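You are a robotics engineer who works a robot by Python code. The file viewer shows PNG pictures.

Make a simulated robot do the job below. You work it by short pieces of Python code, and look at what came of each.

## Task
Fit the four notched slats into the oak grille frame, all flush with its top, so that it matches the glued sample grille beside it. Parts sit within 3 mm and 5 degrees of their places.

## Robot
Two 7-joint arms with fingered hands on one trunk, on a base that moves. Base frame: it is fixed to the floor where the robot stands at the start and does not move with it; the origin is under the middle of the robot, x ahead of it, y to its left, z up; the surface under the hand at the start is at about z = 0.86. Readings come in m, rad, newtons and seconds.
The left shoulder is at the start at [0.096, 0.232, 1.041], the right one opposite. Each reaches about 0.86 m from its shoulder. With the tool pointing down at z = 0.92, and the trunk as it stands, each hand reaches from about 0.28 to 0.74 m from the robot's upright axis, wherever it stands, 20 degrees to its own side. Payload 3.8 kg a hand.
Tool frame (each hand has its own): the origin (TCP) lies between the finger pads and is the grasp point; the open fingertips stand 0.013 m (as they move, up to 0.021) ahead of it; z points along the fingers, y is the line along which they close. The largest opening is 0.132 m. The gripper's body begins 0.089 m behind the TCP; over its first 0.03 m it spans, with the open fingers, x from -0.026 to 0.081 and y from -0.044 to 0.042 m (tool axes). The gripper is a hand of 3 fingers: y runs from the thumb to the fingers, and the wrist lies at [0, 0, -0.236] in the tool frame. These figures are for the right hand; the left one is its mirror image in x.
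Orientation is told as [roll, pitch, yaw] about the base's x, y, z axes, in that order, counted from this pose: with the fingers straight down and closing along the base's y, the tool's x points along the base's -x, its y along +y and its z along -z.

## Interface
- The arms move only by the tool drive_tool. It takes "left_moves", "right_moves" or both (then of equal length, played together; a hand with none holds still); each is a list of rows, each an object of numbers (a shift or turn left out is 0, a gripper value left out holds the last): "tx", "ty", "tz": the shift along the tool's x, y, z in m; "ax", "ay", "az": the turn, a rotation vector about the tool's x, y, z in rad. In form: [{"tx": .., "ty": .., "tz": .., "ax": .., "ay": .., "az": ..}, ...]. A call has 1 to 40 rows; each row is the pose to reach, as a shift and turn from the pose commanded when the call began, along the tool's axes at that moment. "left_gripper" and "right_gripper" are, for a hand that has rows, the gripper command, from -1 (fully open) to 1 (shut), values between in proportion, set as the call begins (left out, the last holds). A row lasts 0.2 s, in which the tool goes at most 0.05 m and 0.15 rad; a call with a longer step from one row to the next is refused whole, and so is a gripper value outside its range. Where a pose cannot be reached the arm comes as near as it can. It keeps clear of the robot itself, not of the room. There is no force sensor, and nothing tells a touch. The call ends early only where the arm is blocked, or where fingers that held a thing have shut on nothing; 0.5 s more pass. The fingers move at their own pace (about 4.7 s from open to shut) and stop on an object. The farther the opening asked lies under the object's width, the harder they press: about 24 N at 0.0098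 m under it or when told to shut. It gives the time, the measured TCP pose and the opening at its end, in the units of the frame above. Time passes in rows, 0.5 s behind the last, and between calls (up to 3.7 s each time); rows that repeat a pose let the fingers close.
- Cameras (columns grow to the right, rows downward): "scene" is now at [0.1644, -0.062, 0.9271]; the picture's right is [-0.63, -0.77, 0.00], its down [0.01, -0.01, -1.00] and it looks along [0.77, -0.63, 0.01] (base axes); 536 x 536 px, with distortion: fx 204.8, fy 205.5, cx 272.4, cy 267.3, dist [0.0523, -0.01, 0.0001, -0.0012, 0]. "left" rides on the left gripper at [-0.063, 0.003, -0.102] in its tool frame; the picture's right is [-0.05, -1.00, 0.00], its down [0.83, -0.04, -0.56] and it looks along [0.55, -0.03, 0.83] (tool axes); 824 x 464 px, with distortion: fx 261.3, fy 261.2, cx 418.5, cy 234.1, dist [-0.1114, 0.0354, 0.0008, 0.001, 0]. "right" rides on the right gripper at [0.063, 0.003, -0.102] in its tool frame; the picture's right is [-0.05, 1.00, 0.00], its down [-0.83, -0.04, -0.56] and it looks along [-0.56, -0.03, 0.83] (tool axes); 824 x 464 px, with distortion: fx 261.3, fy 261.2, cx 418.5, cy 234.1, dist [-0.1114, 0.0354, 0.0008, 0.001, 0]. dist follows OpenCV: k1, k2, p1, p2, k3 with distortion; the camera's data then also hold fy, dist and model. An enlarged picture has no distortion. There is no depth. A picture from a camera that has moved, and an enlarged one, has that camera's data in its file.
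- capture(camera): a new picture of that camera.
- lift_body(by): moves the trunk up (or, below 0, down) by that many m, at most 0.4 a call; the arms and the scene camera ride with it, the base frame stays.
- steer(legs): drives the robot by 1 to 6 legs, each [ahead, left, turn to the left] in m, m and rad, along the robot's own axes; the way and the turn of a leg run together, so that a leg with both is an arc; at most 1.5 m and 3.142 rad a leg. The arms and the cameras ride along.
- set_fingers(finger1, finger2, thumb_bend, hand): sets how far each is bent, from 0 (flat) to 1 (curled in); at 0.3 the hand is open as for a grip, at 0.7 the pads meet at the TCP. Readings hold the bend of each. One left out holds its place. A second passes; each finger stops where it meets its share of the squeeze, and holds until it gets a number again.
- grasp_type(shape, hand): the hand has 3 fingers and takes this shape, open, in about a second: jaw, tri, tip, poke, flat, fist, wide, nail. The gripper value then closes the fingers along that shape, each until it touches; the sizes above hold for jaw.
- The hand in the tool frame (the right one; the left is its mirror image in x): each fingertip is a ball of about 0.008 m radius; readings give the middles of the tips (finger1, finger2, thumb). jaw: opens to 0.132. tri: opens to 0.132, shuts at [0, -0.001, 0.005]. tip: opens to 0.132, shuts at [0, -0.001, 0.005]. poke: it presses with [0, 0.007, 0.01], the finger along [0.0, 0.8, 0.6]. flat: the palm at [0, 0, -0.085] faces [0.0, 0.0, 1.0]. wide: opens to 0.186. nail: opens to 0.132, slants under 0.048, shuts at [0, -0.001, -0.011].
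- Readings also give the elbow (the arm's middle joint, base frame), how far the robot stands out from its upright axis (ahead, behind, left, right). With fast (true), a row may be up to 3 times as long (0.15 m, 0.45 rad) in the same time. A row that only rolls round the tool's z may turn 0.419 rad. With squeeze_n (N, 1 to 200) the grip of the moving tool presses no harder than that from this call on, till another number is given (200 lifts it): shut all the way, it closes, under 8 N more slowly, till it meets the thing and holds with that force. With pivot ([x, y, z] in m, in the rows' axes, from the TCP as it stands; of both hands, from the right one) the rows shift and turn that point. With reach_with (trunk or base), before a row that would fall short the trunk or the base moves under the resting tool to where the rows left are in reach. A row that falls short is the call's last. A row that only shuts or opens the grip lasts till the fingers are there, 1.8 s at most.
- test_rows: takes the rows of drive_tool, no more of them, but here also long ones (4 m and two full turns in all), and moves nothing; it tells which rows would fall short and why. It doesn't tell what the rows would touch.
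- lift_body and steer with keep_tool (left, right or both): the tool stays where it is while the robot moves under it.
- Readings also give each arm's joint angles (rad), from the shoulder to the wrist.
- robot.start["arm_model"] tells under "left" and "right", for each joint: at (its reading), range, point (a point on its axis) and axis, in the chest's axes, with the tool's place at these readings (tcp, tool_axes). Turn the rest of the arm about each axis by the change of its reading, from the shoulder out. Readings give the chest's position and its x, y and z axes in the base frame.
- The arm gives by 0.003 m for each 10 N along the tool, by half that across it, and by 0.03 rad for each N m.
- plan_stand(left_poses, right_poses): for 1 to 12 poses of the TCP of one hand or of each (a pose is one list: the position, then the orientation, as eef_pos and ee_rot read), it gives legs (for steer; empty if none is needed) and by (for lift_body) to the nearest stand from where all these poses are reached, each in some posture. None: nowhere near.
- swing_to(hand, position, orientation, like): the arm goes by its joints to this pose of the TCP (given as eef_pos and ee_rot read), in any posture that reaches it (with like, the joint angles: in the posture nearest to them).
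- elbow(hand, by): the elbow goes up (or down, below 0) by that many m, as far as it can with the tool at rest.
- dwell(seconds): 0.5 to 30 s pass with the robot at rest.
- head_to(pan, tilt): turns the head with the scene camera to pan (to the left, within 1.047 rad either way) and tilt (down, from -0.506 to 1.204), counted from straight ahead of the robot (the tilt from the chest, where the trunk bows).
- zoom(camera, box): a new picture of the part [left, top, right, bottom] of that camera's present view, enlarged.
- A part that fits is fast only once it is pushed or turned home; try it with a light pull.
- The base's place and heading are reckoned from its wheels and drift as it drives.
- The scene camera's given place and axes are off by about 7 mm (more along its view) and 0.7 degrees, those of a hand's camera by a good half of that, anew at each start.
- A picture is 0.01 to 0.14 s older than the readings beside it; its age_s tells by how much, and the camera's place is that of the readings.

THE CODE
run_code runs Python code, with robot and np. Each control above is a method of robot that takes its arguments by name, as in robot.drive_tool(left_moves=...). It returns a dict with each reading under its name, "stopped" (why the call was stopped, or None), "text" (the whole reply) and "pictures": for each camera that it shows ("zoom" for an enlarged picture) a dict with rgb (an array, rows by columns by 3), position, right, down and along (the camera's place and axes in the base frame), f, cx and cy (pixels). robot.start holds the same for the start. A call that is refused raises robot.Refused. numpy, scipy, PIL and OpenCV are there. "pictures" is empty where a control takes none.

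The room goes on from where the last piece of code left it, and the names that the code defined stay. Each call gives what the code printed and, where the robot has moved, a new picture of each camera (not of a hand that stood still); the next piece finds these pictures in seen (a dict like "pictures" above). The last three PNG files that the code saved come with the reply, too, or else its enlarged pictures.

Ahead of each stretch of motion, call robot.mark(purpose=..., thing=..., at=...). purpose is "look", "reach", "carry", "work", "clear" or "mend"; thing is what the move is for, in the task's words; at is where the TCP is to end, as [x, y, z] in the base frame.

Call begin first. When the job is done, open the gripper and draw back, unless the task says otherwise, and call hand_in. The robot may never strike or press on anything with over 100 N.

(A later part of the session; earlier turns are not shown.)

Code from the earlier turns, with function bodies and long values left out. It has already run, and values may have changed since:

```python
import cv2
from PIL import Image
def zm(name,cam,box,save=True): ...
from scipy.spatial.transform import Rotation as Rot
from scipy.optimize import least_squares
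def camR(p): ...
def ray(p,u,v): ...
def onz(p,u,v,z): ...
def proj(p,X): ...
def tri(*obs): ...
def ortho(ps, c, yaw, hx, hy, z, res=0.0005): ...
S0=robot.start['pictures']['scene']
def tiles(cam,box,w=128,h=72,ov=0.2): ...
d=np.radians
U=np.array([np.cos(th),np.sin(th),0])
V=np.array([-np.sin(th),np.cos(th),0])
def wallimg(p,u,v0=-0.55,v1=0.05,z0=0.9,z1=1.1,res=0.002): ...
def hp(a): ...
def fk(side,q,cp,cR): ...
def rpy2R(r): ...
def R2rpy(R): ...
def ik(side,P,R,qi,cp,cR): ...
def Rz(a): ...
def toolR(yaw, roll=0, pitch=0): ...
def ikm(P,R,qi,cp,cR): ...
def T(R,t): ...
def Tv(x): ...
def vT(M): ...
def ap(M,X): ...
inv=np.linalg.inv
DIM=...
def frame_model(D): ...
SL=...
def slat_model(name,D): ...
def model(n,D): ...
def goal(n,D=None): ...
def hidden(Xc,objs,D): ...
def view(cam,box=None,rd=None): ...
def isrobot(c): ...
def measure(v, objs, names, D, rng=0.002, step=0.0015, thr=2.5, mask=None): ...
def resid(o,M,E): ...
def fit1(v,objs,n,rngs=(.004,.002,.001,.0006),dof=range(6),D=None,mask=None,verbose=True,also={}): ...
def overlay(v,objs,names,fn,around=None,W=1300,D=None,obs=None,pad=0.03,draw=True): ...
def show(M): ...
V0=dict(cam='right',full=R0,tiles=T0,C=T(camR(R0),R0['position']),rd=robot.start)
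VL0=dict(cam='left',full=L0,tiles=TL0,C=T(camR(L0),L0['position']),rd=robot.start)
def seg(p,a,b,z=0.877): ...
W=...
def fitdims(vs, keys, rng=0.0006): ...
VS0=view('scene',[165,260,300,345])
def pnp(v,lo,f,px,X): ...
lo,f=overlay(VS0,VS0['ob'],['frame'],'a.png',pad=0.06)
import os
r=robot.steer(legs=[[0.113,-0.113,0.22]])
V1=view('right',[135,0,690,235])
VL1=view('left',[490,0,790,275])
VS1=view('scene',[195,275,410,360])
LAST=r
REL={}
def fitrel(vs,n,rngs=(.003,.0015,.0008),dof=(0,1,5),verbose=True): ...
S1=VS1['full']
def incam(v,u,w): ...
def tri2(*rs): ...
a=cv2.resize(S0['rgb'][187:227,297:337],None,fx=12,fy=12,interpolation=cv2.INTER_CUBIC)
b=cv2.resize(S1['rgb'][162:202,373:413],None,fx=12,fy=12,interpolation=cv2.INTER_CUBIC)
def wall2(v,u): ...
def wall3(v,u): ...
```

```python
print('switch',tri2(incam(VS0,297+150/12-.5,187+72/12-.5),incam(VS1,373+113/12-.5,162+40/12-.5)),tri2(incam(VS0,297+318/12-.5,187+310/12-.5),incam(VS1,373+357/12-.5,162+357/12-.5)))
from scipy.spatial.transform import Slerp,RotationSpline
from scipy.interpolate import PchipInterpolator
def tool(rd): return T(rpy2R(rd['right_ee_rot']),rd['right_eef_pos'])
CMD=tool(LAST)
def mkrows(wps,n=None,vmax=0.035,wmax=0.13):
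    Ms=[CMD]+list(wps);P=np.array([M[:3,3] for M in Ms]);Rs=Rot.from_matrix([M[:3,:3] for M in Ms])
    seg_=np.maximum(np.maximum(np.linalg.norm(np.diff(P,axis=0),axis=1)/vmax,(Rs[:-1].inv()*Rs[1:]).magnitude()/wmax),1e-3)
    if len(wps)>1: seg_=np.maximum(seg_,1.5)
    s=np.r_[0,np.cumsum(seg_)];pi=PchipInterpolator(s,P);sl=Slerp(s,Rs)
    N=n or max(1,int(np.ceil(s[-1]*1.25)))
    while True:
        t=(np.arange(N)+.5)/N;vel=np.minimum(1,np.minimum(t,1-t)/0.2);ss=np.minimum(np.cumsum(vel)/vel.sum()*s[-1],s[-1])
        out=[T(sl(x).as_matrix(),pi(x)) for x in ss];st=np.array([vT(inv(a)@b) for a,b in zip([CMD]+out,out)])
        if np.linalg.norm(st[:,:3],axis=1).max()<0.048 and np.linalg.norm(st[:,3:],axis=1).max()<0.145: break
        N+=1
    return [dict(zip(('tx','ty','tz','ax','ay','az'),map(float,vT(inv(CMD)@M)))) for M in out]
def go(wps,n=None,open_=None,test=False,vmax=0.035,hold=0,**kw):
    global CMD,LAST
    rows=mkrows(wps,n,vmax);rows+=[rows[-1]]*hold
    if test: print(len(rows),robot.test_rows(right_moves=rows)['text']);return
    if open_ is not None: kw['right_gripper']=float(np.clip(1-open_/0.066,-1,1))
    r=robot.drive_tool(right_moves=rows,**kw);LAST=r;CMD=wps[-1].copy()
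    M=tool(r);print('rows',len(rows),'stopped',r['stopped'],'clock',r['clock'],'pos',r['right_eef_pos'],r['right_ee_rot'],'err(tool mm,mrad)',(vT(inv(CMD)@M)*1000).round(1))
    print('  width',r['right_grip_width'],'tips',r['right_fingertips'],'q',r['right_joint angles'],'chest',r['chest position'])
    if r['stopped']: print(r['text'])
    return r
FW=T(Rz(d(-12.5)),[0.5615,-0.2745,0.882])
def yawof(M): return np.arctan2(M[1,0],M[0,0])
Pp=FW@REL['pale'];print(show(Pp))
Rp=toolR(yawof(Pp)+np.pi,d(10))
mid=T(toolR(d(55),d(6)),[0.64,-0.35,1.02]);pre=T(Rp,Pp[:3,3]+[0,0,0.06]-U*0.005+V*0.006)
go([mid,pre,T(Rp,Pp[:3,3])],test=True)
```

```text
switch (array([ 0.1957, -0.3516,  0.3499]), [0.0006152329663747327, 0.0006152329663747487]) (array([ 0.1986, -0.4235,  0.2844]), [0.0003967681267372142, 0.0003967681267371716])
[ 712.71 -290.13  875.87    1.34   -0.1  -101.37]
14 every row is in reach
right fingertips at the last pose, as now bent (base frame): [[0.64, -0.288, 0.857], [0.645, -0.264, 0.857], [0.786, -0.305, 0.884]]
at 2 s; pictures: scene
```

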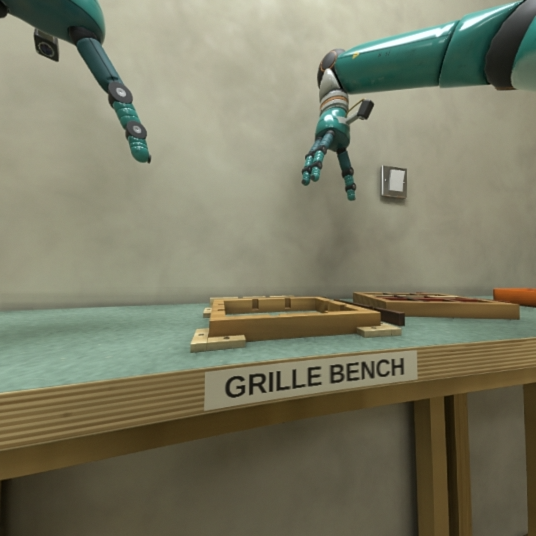

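```python
robot.mark(purpose='reach',thing='pale notched slat',at=[0.713,-0.285,0.877])
r=go([mid],n=16,open_=0.022)
XR=inv(tool(V1['rd']))@V1['C'];print(show(XR),show(inv(tool(V0['rd']))@V0['C']))
V2=view('right',rd=r);print(show(inv(tool(r))@V2['C']),len(V2['tiles']))
V2['ob']={'frame':inv(V2['C'])@T(np.eye(3),[.003,.004,0])@FW}
fit1(V2,V2['ob'],'frame',(.006,.005,.003),dof=[0,1,5]);fit1(V2,V2['ob'],'frame',(.002,.001,.0007))
print(show(V2['C']@V2['ob']['frame']))
for n in REL: V2['ob'][n]=V2['ob']['frame']@REL[n]
overlay(V2,V2['ob'],['frame','pale','black'],'a.png')
```

```text
rows 16 stopped None clock 5.7 pos [0.6411, -0.3499, 1.0193] [-0.102, -0.002, 0.955] err(tool mm,mrad) [-0.7 -0.8  0.8 -2.7 -1.5  5.1]
  width 0.0229 tips [[0.0121, 0.0183, 0.0054], [-0.0122, 0.0191, 0.005], [0.0006, -0.02, 0.0042]] q [0.302, 2.272, 0.545, 1.749, -0.993, 1.628, 1.391] chest [0.1739, -0.0892, 1.0273]
[  62.99    3.2  -102.83  -33.68    0.04   93.08] [  60.9     3.34 -101.3   -33.77   -0.02   93.04]
[  64.03    2.79 -102.65  -33.7    -0.02   92.89] 64
frame n 1091 med res mm 0.110
frame n 1057 med res mm 0.070
[ 564.56 -271.14  882.28    0.13   -0.18  -12.86]
at 6 s; pictures: scene, right, a.png
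```

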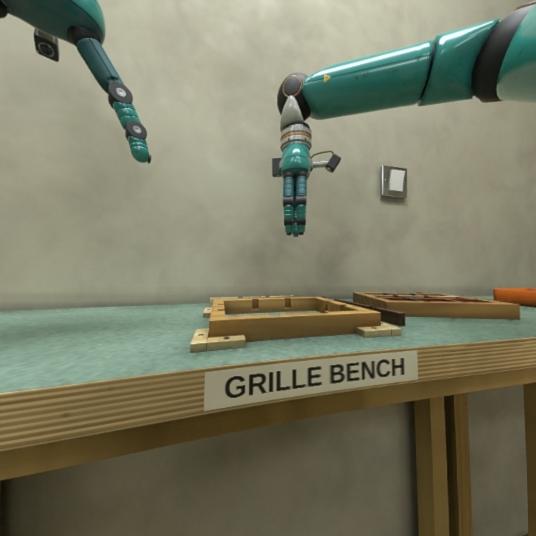

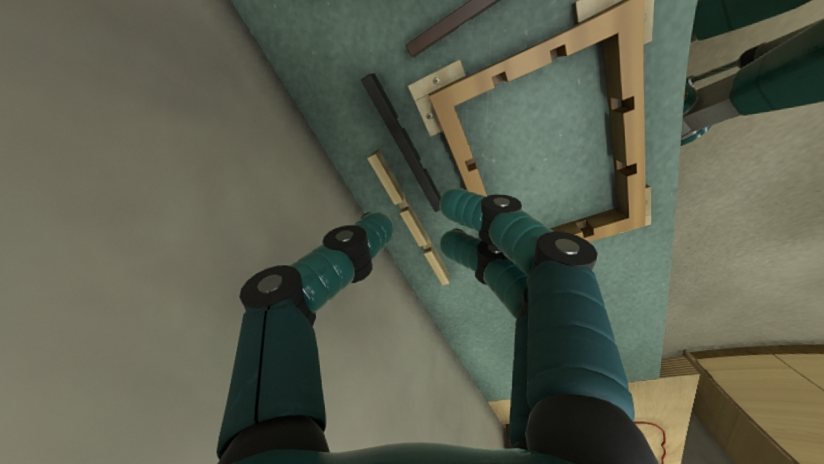

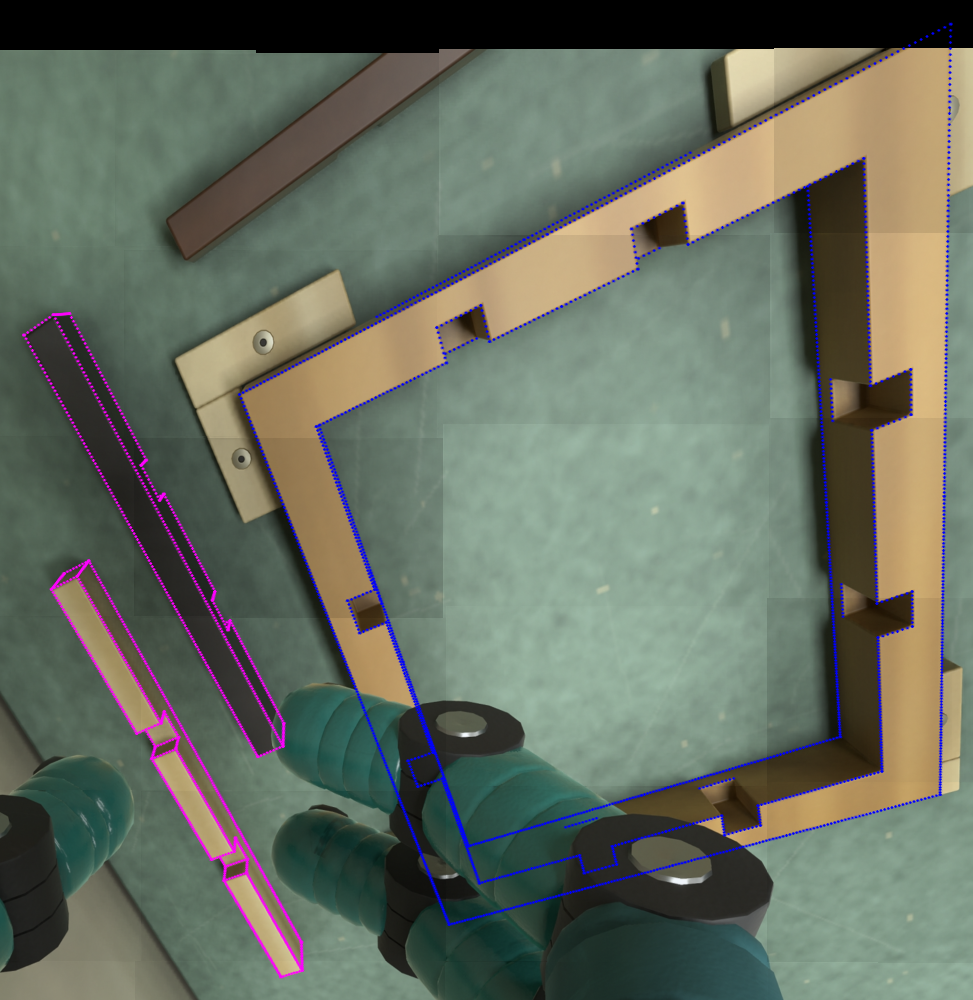

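```python
def prof(v,xy):
    # sample colours at normalised coordinates from the best tile
    c=xy.reshape(-1,2).mean(0);bm=-1e9
    for t in v['tiles']:
        h,w=t['rgb'].shape[:2];u=c*t['f']+[t['cx'],t['cy']];m=min(u[0],w-u[0],u[1],h-u[1])
        if m>bm: bm=m;b=t
    P=(xy*b['f']+[b['cx'],b['cy']]).astype(np.float32)
    return cv2.remap(b['rgb'],P[...,0],P[...,1],cv2.INTER_LINEAR,borderMode=cv2.BORDER_REPLICATE).astype(float)
def tipview(v,X,fn,rad=0.008):
    P=ap(inv(X),np.array(v['rd']['right_fingertips']))
    lo,f=overlay(v,{},[],fn,around=P,pad=0.1);im=np.array(Image.open(fn))
    for p in P:
        n=p/np.linalg.norm(p);a=np.cross(n,[0,1,0]);a/=np.linalg.norm(a);b=np.cross(n,a)
        for t in np.linspace(0,2*np.pi,60):
            q=p+rad*(a*np.cos(t)+b*np.sin(t));cv2.circle(im,tuple(((q[:2]/q[2]-lo)*f).astype(int)),1,(255,0,0),-1)
    Image.fromarray(im).save(fn);return lo,f
XN=T(XR[:3,:3],[0.063,0.003,-0.102])
print(tipview(V2,XN,'a.png'));print(tipview(V0,XN,'b.png'))
def intool(v,u,w,x,X):
    o,dd=ray(v['full'],u,w);dd=X[:3,:3]@v['C'][:3,:3].T@dd;o=X[:3,3];return o+dd*(x-o[0])/dd[0]
Xg=XN.copy();Xg[0,3]+=0.005
for uv,x in [((240,295),.009),((270,283),.010),((344,236),.008),((245,308),0.0),((220,440),0.005),((597,255),.021),((566,247),.022),((500,201),.02)]: print(uv,intool(V2,*uv,x,Xg))
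zm('c','scene',[235,115,365,245])
```

```text
(array([-0.2592, -0.2533]), np.float64(2533.1041471655853))
(array([-0.6956, -0.2728]), np.float64(907.9809108169466))
(240, 295) [ 0.009  -0.0595 -0.0449]
(270, 283) [ 0.01   -0.0504 -0.0405]
(344, 236) [ 0.008  -0.032  -0.0107]
(245, 308) [ 0.     -0.0632 -0.0426]
(220, 440) [ 0.005  -0.0433 -0.0838]
(597, 255) [ 0.021   0.0514 -0.0462]
(566, 247) [ 0.022   0.0434 -0.0431]
(500, 201) [ 0.02    0.0332 -0.0086]
at 6 s; pictures: a.png, b.png, c.png
```

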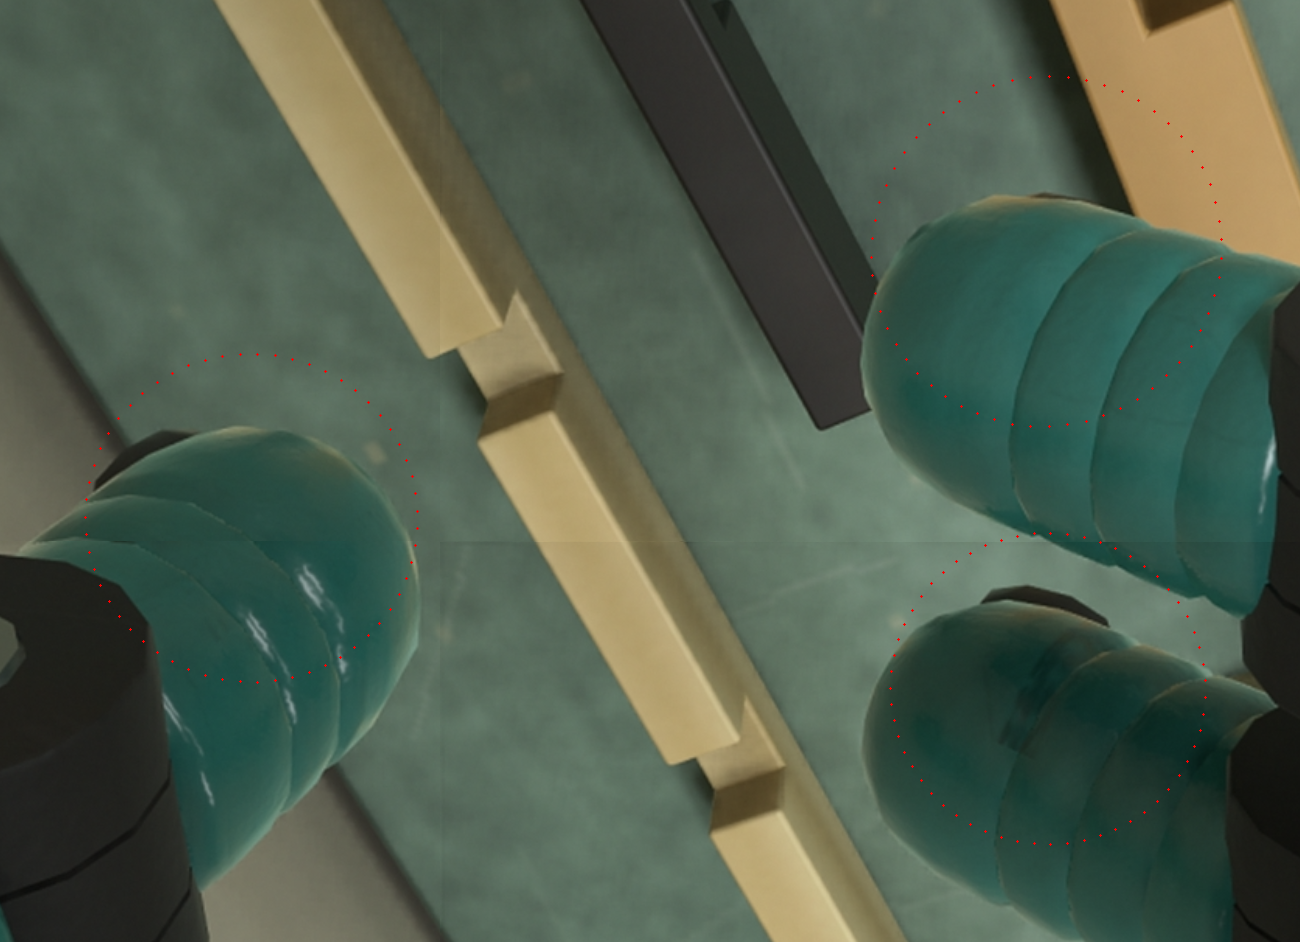

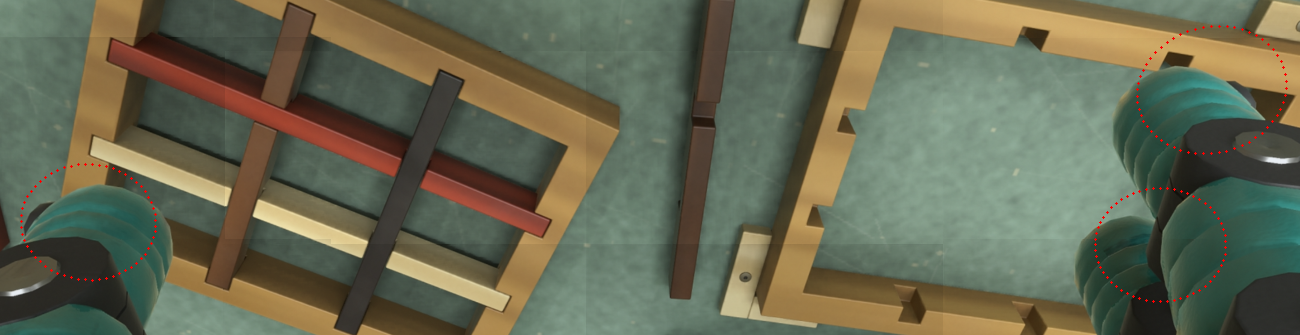

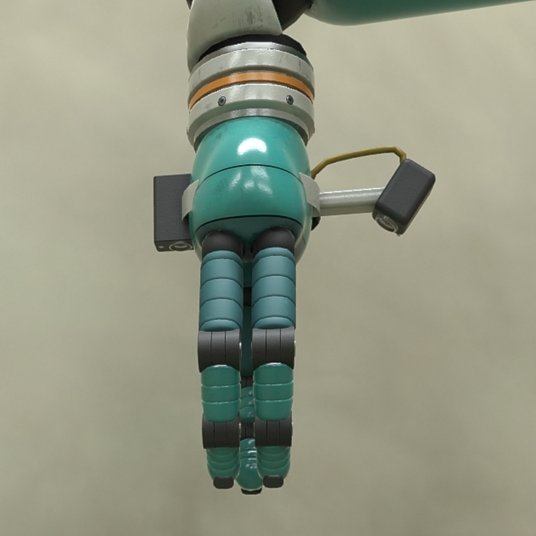

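```python
TIPOBS=[]
def addtips(v,lo,f,pts):
    for k,ps in enumerate(pts):
        for p in ps:
            x=np.r_[np.array(p)/f+lo,1];TIPOBS.append((np.array(v['rd']['right_fingertips'][k]),x/np.linalg.norm(x),k))
addtips(V2,np.array([-0.2592,-0.2533]),2533.1,[[(1040,197),(990,198),(950,212),(910,240),(878,285),(862,340),(865,395)],[(1010,601),(950,615),(900,648),(873,690),(863,740),(875,805)],[(245,426),(300,435),(350,463),(395,515),(415,565),(418,620)]])
addtips(V0,np.array([-0.6956,-0.2728]),907.98,[[(1180,66),(1155,70),(1135,83),(1118,105),(1114,130)],[(1130,216),(1105,221),(1087,237),(1076,262),(1078,285)],[(105,185),(130,189),(152,203),(168,228),(172,250)]])
XN=T(Rot.from_euler('xyz',d([-33.72,0,93.0])).as_matrix(),[0.063,0.003,-0.102])
def toolest(v):
    a=tool(v['rd']);b=v['C']@inv(XN);return a@Tv(vT(inv(a)@b)/2)
CAL=[V1,V2]
def calib():
    global XC,FW
    def un(p): return T(Rot.from_rotvec(p[3:6]*1e-3).as_matrix()@XN[:3,:3],XN[:3,3]+p[:3]*1e-3),T(Rz(d(-12.5)+p[9]*1e-3)@Rot.from_rotvec([p[12]*1e-3,p[13]*1e-3,0]).as_matrix(),np.array([0.5615,-0.2745,0.882])+p[6:9]*1e-3)
    def f(p):
        X,F=un(p);r=[p[:3]/5,p[3:6]/6,p[10:12]/0.5,p[12:14]/1.0];Xi=inv(X)
        r.append([(np.linalg.norm(np.cross(ap(Xi,c),x))-(0.008+1e-3*p[10+(k==2)]))/0.0006 for c,x,k in TIPOBS])
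        for v in CAL: r.append(vT(inv(toolest(v))@F@inv(v['ob']['frame'])@Xi)/([0.0006]*3+[0.0015]*3))
        return np.concatenate(r)
    s=least_squares(f,np.zeros(14));XC,FW=un(s.x)
    print('x',s.x.round(2));print('sd',np.sqrt(np.diag(inv(s.jac.T@s.jac))).round(2));print('FW',show(FW))
    print('view res',(s.fun[-6*len(CAL):].reshape(-1,6)*([.6]*3+[1.5]*3)).round(1)[-4:],'tip rms',np.std(s.fun[10:10+len(TIPOBS)])*.6)
calib()
for uv,x in [((240,295),.009),((270,283),.010),((344,236),.008),((323,240),.0075),((597,255),.021),((566,247),.022),((500,201),.0205),((521,204),.02)]: print(uv,intool(V2,*uv,x,XC))
for uv in [(229,0),(300,128),(490,402)]:
    o,dd=incam(V2,*uv);print('bench back edge',o+dd*(-0.024-o[2])/dd[2])
for n in('pale','black'): fitrel([V0,V1,VL1,V2],n,(.001,.0007),(0,1,2,5))
tipview(V2,XC,'a.png')
```

```text
x [ 5.51  0.71 -2.98 -1.95  3.42 -2.34 -2.05 -0.33  3.39 -4.55 -0.43  0.27 -0.33 -0.18]
sd [0.34 0.43 0.6  1.31 1.35 3.28 0.62 0.61 0.73 3.4  0.26 0.28 0.92 0.93]
FW [ 559.45 -274.83  885.39   -0.02   -0.01  -12.76]
view res [[-0.2 -0.3  0.7 -0.8  0.2  0.8]
 [-0.   0.3 -0.7  0.5  0.1 -0.7]] tip rms 0.38063695182577695
(240, 295) [ 0.009  -0.0589 -0.0472]
(270, 283) [ 0.01   -0.0498 -0.0428]
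(344, 236) [ 0.008  -0.0313 -0.0125]
(323, 240) [ 0.0075 -0.0403 -0.0142]
(597, 255) [ 0.021   0.0533 -0.0481]
(566, 247) [ 0.022   0.0451 -0.0449]
(500, 201) [ 0.0205  0.0344 -0.0107]
(521, 204) [ 0.02    0.0424 -0.0131]
bench back edge [ 0.2049 -0.2427 -0.024 ]
bench back edge [ 0.2144 -0.1293 -0.024 ]
bench back edge [ 0.1992  0.4961 -0.024 ]
pale [151.08  17.57  -6.17   1.34  -0.1  -88.86] [(531, 0.08), (537, 0.07), (530, 0.15), (532, 0.23)]
black [119.39 -65.32  -6.12   0.37   0.05 -87.14] [(380, 0.09), (390, 0.05), (397, 0.2), (341, 0.06)]
at 6 s; pictures: a.png
```

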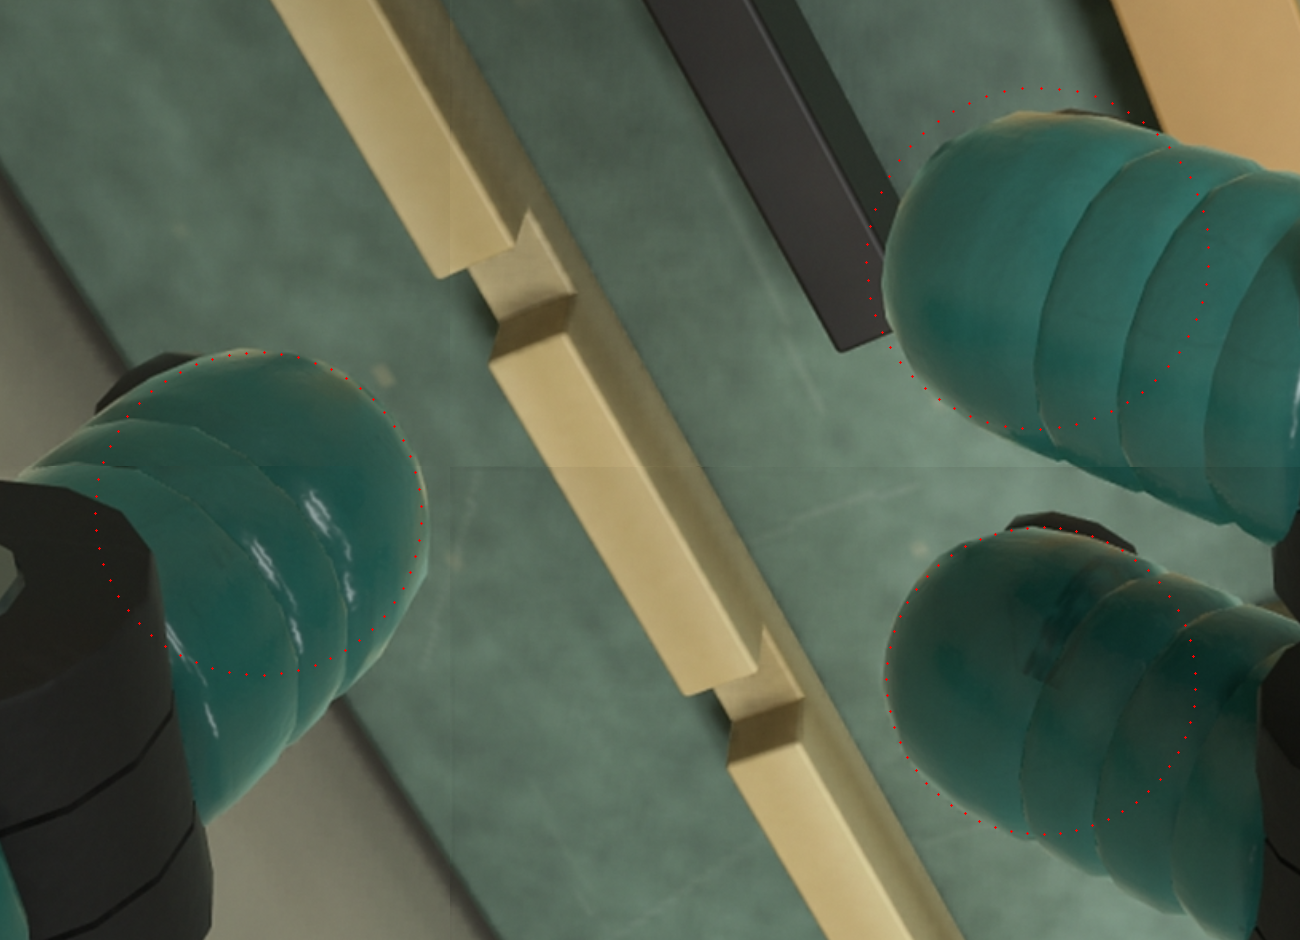

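```python
for n in SL: REL[n]=T(Rz(yawof(REL[n])),[REL[n][0,3],REL[n][1,3],-0.006])
PIN=np.array([0,-0.0005,0.0047])
def grasp(n,xoff,depth,roll=0,pitch=0,flip=False):
    R=toolR(0 if flip else np.pi,roll,pitch);return REL[n]@T(R,np.array([xoff,0,-depth])-R@PIN)
def sh(u=0,v=0,z=0): return T(np.eye(3),[u,v,z])
def look(cal=True,box=None):
    v=view('right',box,rd=LAST);v['ob']={'frame':inv(toolest(v)@XC)@FW}
    for n in REL: v['ob'][n]=v['ob']['frame']@REL[n]
    return v
def fitscene(v,names,rngs=(.003,.0015,.0008,.0005),mask=None):
    o=fit1(v,v['ob'],'frame',rngs,also={n:REL[n] for n in names},mask=mask)
    for n in REL: v['ob'][n]=v['ob']['frame']@REL[n]
    print('frame in base',show(toolest(v)@XC@v['ob']['frame']));return o
def toolF(v): return inv(XC@v['ob']['frame'])
G=grasp('pale',-0.0125,0.0055,d(10))
r=go([FW@sh(-0.012,0,0.06)@G,FW@sh(-0.004,0,0.026)@G],open_=0.016,vmax=0.025)
V3=look();fitscene(V3,['pale','black']);CAL.append(V3);calib()
print('tool in frame',show(toolF(V3)),'goal',show(G))
overlay(V3,V3['ob'],['frame','pale','black'],'a.png')
zm('b','left',[640,0,824,130])
```

```text
rows 9 stopped None clock 8.0 pos [0.7086, -0.2776, 0.9029] [-0.174, 0.0, 1.367] err(tool mm,mrad) [-0.2 -0.3  1.6 -0.7 -0.2  1. ]
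  width 0.0163 tips [[0.0119, 0.0159, 0.0048], [-0.012, 0.0159, 0.0056], [-0.0004, -0.0171, 0.004]] q [-0.227, 2.436, 0.77, 1.728, -1.131, 1.213, 1.11] chest [0.1738, -0.0892, 1.0274]
frame n 745 med res mm 0.047
frame in base [ 557.66 -274.14  884.54    0.2    -0.01  -12.77]
x [ 5.47  0.16 -3.11 -2.64  4.47 -6.58 -2.99 -0.66  3.31 -0.34 -0.27  0.12 -0.16  0.57]
sd [0.32 0.37 0.59 1.12 1.16 2.83 0.46 0.53 0.68 2.89 0.26 0.28 0.84 0.86]
FW [ 558.51 -275.16  885.31   -0.01    0.03  -12.52]
view res [[-0.2 -0.2  0.9 -0.6 -0.3  0.9]
 [ 0.2  1.  -0.6  0.4 -1.2 -0.6]
 [ 0.1 -0.8 -0.3 -0.   1.9 -0.7]] tip rms 0.3862535487128415
tool in frame [ 147.15   29.63   18.94 -169.98   -0.09  -89.04] goal [ 149.53   30.04   -6.96 -170.      0.    -88.86]
at 8 s; pictures: scene, right, a.png, b.png
```

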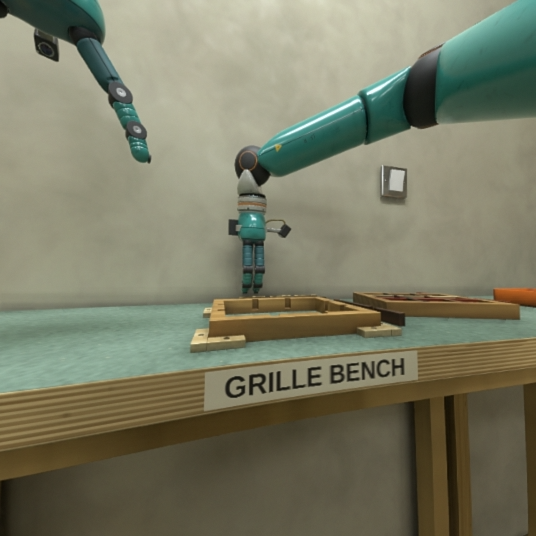

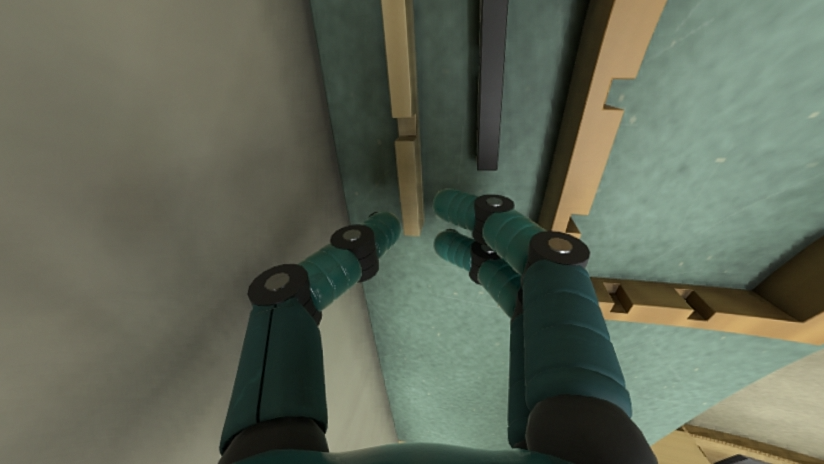

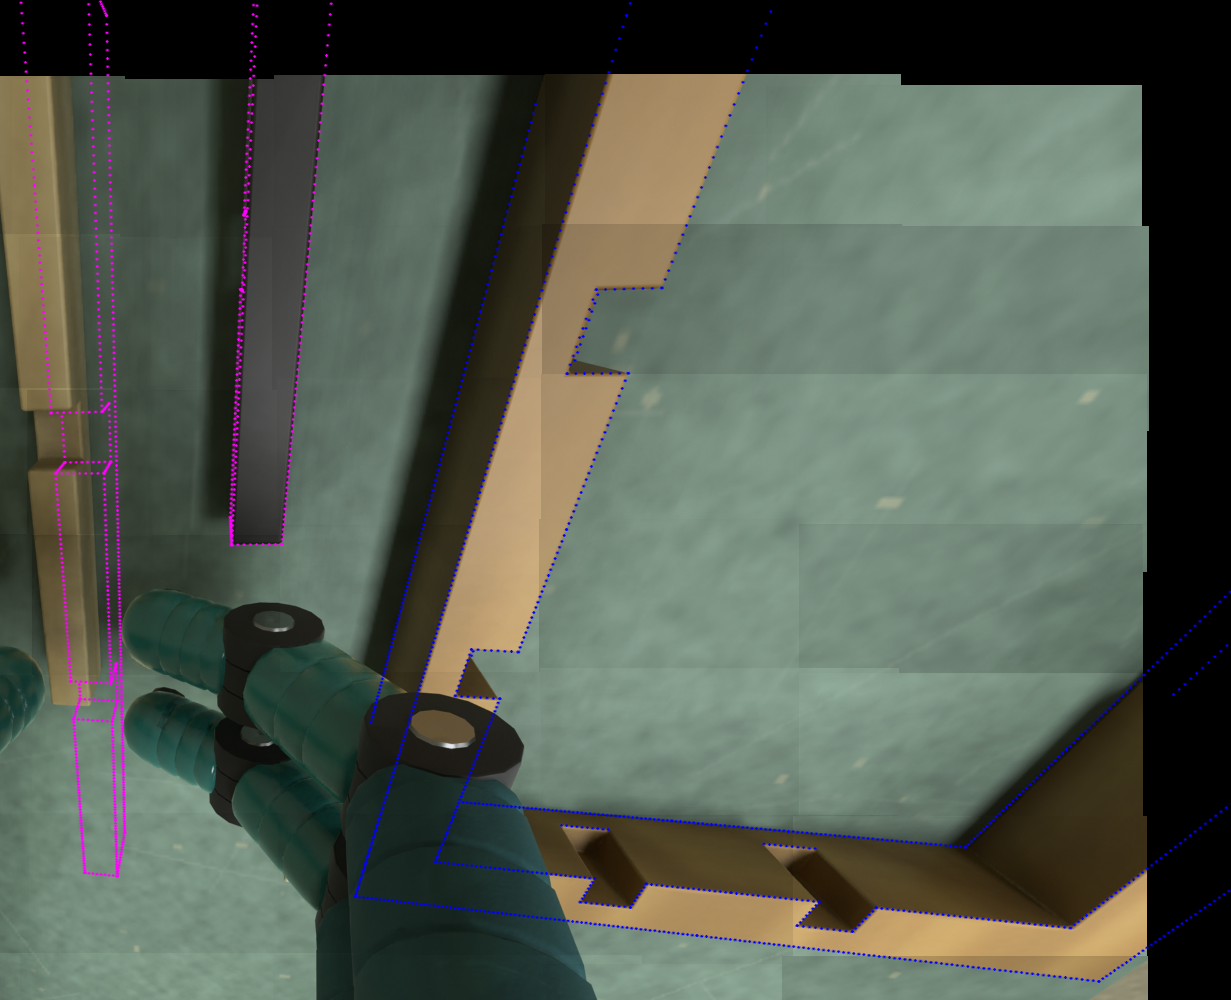

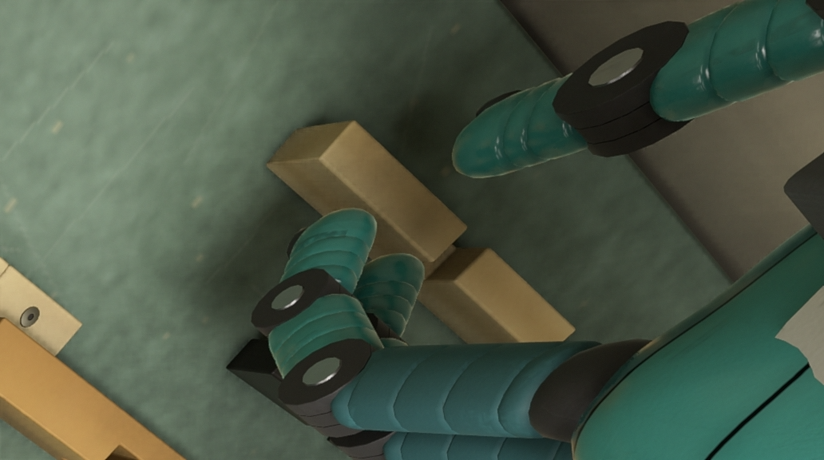

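```python
REL['pale']=sh(0.0045,0,0)@REL['pale']@sh(0.060,0,0)
fitrel([V3],'pale',(.003,.002,.001,.0006))
fitscene(V3,['pale','black'],(.001,.0005));fitrel([V3],'pale',(.001,.0006));fitrel([V3],'black',(.001,.0006))
for uv in [(311,0),(347,200),(397,440)]:
    o,dd=incam(V3,*uv);print('bench back edge',o+dd*(-0.024-o[2])/dd[2])
overlay(V3,V3['ob'],['pale','black'],'a.png',pad=0.25)
zm('b','scene',[195,270,325,330]);zm('c','left',[620,60,824,320])
```

```text
pale [158.33 -42.97  -6.     0.     0.   -88.45] [(302, 0.07)]
frame n 1035 med res mm 0.051
frame in base [ 557.79 -274.87  884.77    0.12    0.02  -12.54]
pale [158.32 -42.97  -6.     0.     0.   -88.44] [(302, 0.07)]
black [119.34 -65.42  -6.     0.     0.   -87.19] [(180, 0.17)]
bench back edge [ 0.2036 -0.0707 -0.024 ]
bench back edge [ 0.2032  0.0361 -0.024 ]
bench back edge [ 0.206   0.4905 -0.024 ]
at 8 s; pictures: a.png, b.png, c.png
```

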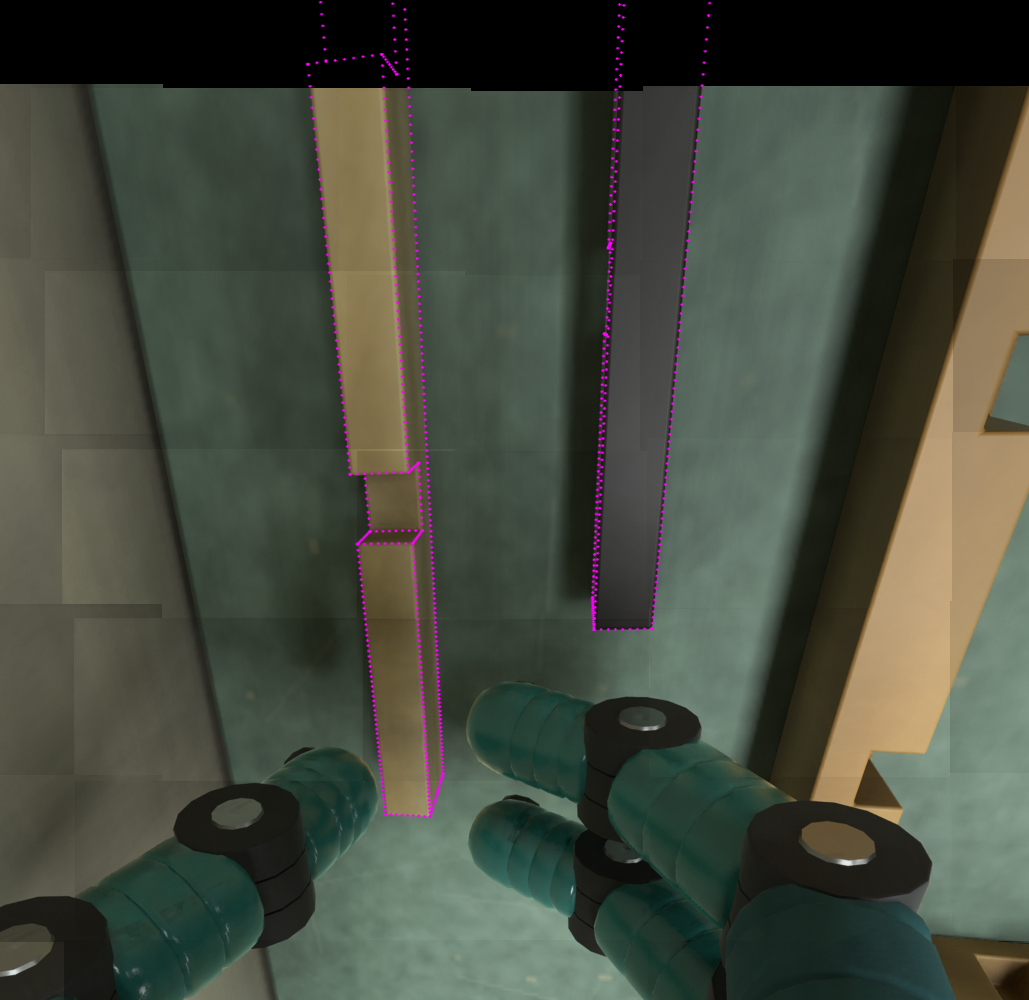

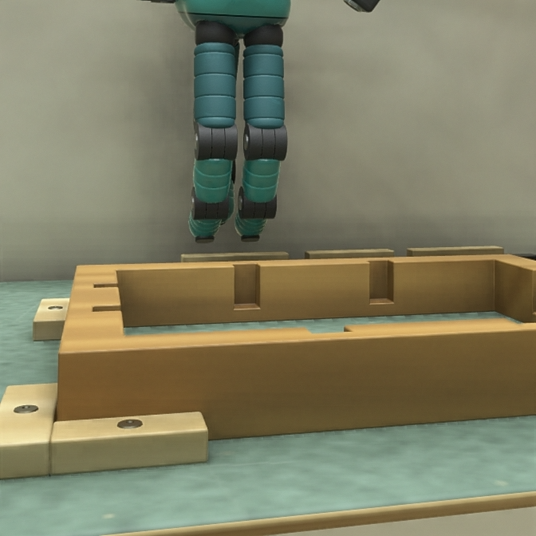

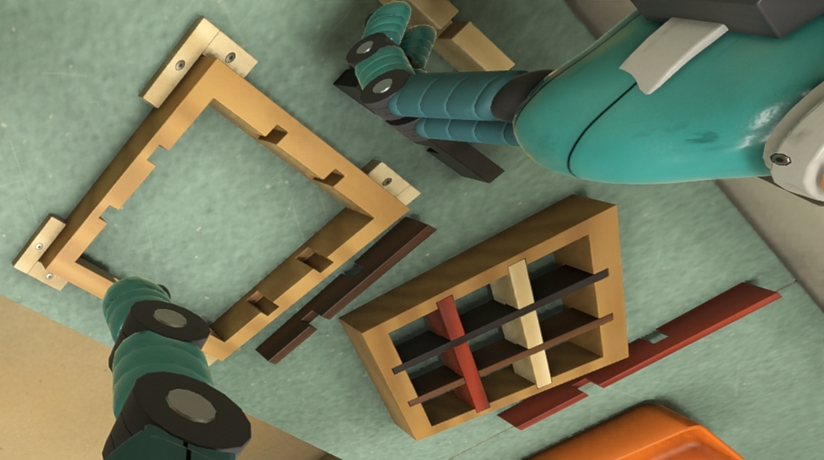

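```python
def planeimg(v,X):
    Xc=ap(v['ob']['frame'],X.reshape(-1,3));x=(Xc[:,:2]/Xc[:,2:]).reshape(*X.shape[:2],2);out=np.zeros((*X.shape[:2],3),np.uint8)
    for t in v['tiles']:
        P=(x*t['f']+[t['cx'],t['cy']]).astype(np.float32);h,w=t['rgb'].shape[:2]
        m=(P[...,0]>=0)&(P[...,0]<w-1)&(P[...,1]>=0)&(P[...,1]<h-1)
        if m.any(): out[m]=cv2.remap(t['rgb'],P[...,0],P[...,1],cv2.INTER_LINEAR)[m]
    return out
def topimg(v,u0,u1,v0,v1,z,res):
    A,B=np.meshgrid(np.arange(u1,u0,-res),np.arange(v1,v0,-res),indexing='ij');return planeimg(v,np.stack([A,B,A*0+z],-1))
VL2=view('left',[490,0,824,275],rd=LAST);VL2['ob']={'frame':VL1['ob']['frame'].copy()};fit1(VL2,VL2['ob'],'frame',(.001,.0007))
ims=[]
for v,(a,b) in((V3,(-0.05,-0.02)),(V3,(0.0,0.03)),(V2,(-0.02,0.01)),(VL2,(0.0,0.03)),(V1,(-0.03,0.0))):
    print(inv(v['ob']['frame'])[:3,3]);ims.append(topimg(v,0.19,0.23,a,b-0.005,-0.024,0.0001)[:400,:250])
im=np.hstack(ims)
for u in range(190,231,5): cv2.putText(im,'-%d'%u,(0,(230-u)*10+4),0,.4,(255,255,0))
Image.fromarray(im).save('a.png')
def wall4(v,u,v0,v1,z0,z1):
    Zz,Vv=np.meshgrid(np.arange(z1,z0,-.001),np.arange(v1,v0,-.001),indexing='ij');X=np.stack([Zz*0+u,Vv,Zz],-1).reshape(-1,3)
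    uv=proj(v['full'],ap(v['C']@v['ob']['frame'],X)).reshape(*Zz.shape,2).astype(np.float32)
    g=np.log(cv2.remap(v['full']['rgb'].astype(np.float32).mean(2),uv[...,0],uv[...,1],cv2.INTER_LINEAR)+5)
    return cv2.GaussianBlur(g,(0,0),2)-cv2.GaussianBlur(g,(0,0),8)
Image.fromarray(cv2.resize(np.vstack([np.clip(128+wall4(v,.21,-.15,.35,-.02,.1)*6000,0,255).astype(np.uint8) for v in(V3,V2,V1,VS1)]),None,fx=2,fy=2)).save('b.png')
```

```text
frame n 1158 med res mm 0.070
[ 0.1269 -0.039   0.122 ]
[ 0.1269 -0.039   0.122 ]
[ 0.0562 -0.1135  0.2388]
[0.0042 0.2756 0.2899]
[ 0.0408 -0.17    0.3359]
at 8 s; pictures: a.png, b.png
```

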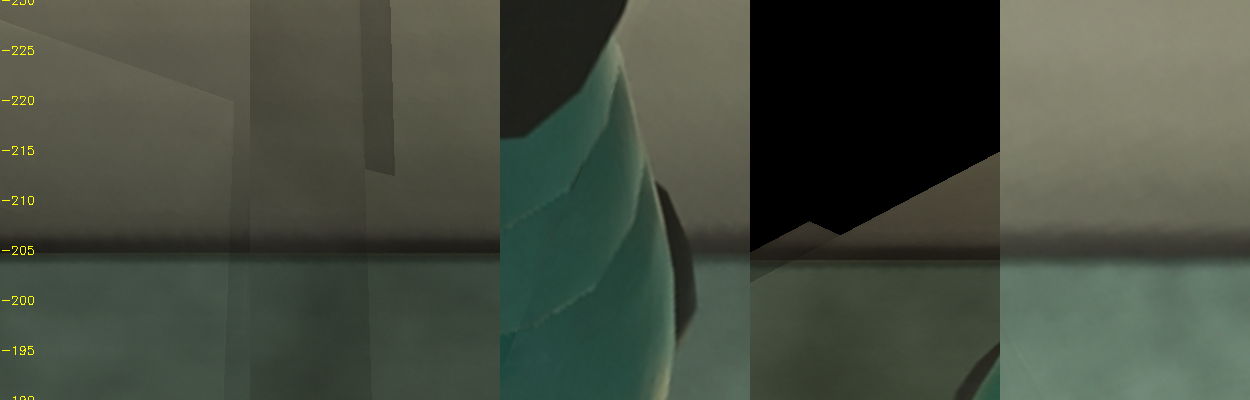

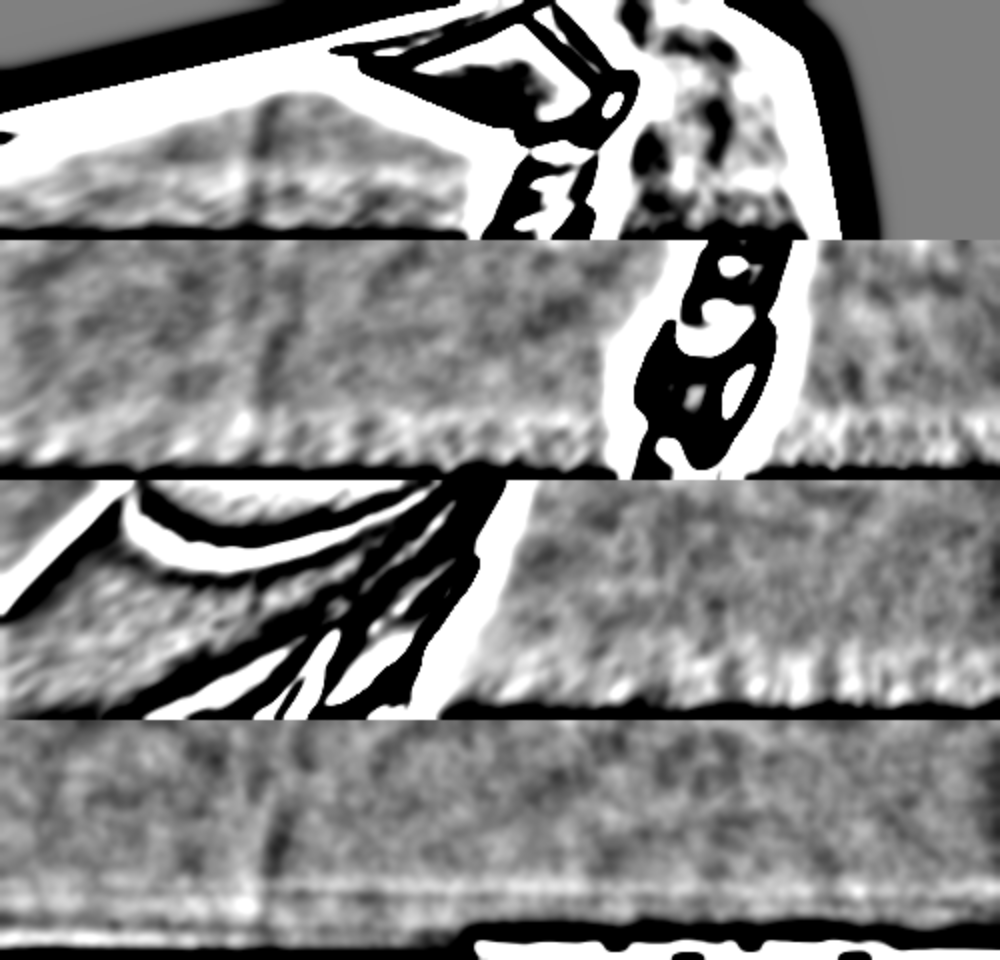

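```python
calib()
def rel(v,G): return CMD@inv(toolF(v))@G
G=grasp('pale',-0.0715,0.0053,d(10))
robot.mark(purpose='reach',thing='pale notched slat',at=list(map(float,(FW@G)[:3,3])))
r=go([rel(V3,sh(0,0,0.017)@G),rel(V3,G)],n=5)
V4=look();fitscene(V4,['black']);fitrel([V4],'pale',(.003,.001,.0006));CAL.append(V4)
print('tool in frame',show(toolF(V4)),'goal',show(G))
print('tips in slat',ap(inv(REL['pale'])@toolF(V4),np.array(r['right_fingertips']))*1000)
overlay(V4,V4['ob'],['pale','black'],'a.png',pad=.2)
zm('b','left',[640,0,824,130])
```

```text
x [ 5.46  0.14 -3.11 -2.76  4.52 -6.67 -2.99 -0.67  3.32 -0.26 -0.27  0.12 -0.1   0.59]
sd [0.32 0.37 0.59 1.12 1.16 2.83 0.46 0.53 0.68 2.89 0.26 0.28 0.84 0.86]
FW [ 558.51 -275.17  885.32   -0.01    0.03  -12.52]
view res [[-0.2 -0.2  0.9 -0.5 -0.3  0.9]
 [ 0.3  1.  -0.6  0.5 -1.3 -0.6]
 [ 0.  -0.8 -0.3 -0.2  2.  -0.8]] tip rms 0.38660430117137623
rows 5 stopped None clock 9.4 pos [0.7157, -0.2798, 0.8776] [-0.175, 0.002, 1.379] err(tool mm,mrad) [-0.7  0.1  1.2  0.5  3.4 -1. ]
  width 0.0163 tips [[0.0119, 0.0159, 0.0048], [-0.012, 0.0159, 0.0056], [-0.0004, -0.0171, 0.004]] q [-0.281, 2.452, 0.749, 1.723, -1.147, 1.143, 1.1] chest [0.1739, -0.0892, 1.0274]
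frame n 642 med res mm 0.059
frame in base [ 558.66 -275.45  885.06   -0.05   -0.02  -12.48]
pale [158.11 -43.03  -6.     0.     0.   -88.48] [(291, 0.05)]
tool in frame [ 154.31   29.06   -6.57 -170.02   -0.03  -88.6 ] goal [ 155.07   28.46   -6.76 -170.      0.    -88.44]
tips in slat [[-60.2984 -16.748   -8.0505]
 [-84.1977 -16.5581  -8.851 ]
 [-72.5324  15.6406  -1.551 ]]
at 9 s; pictures: scene, right, a.png, b.png
```

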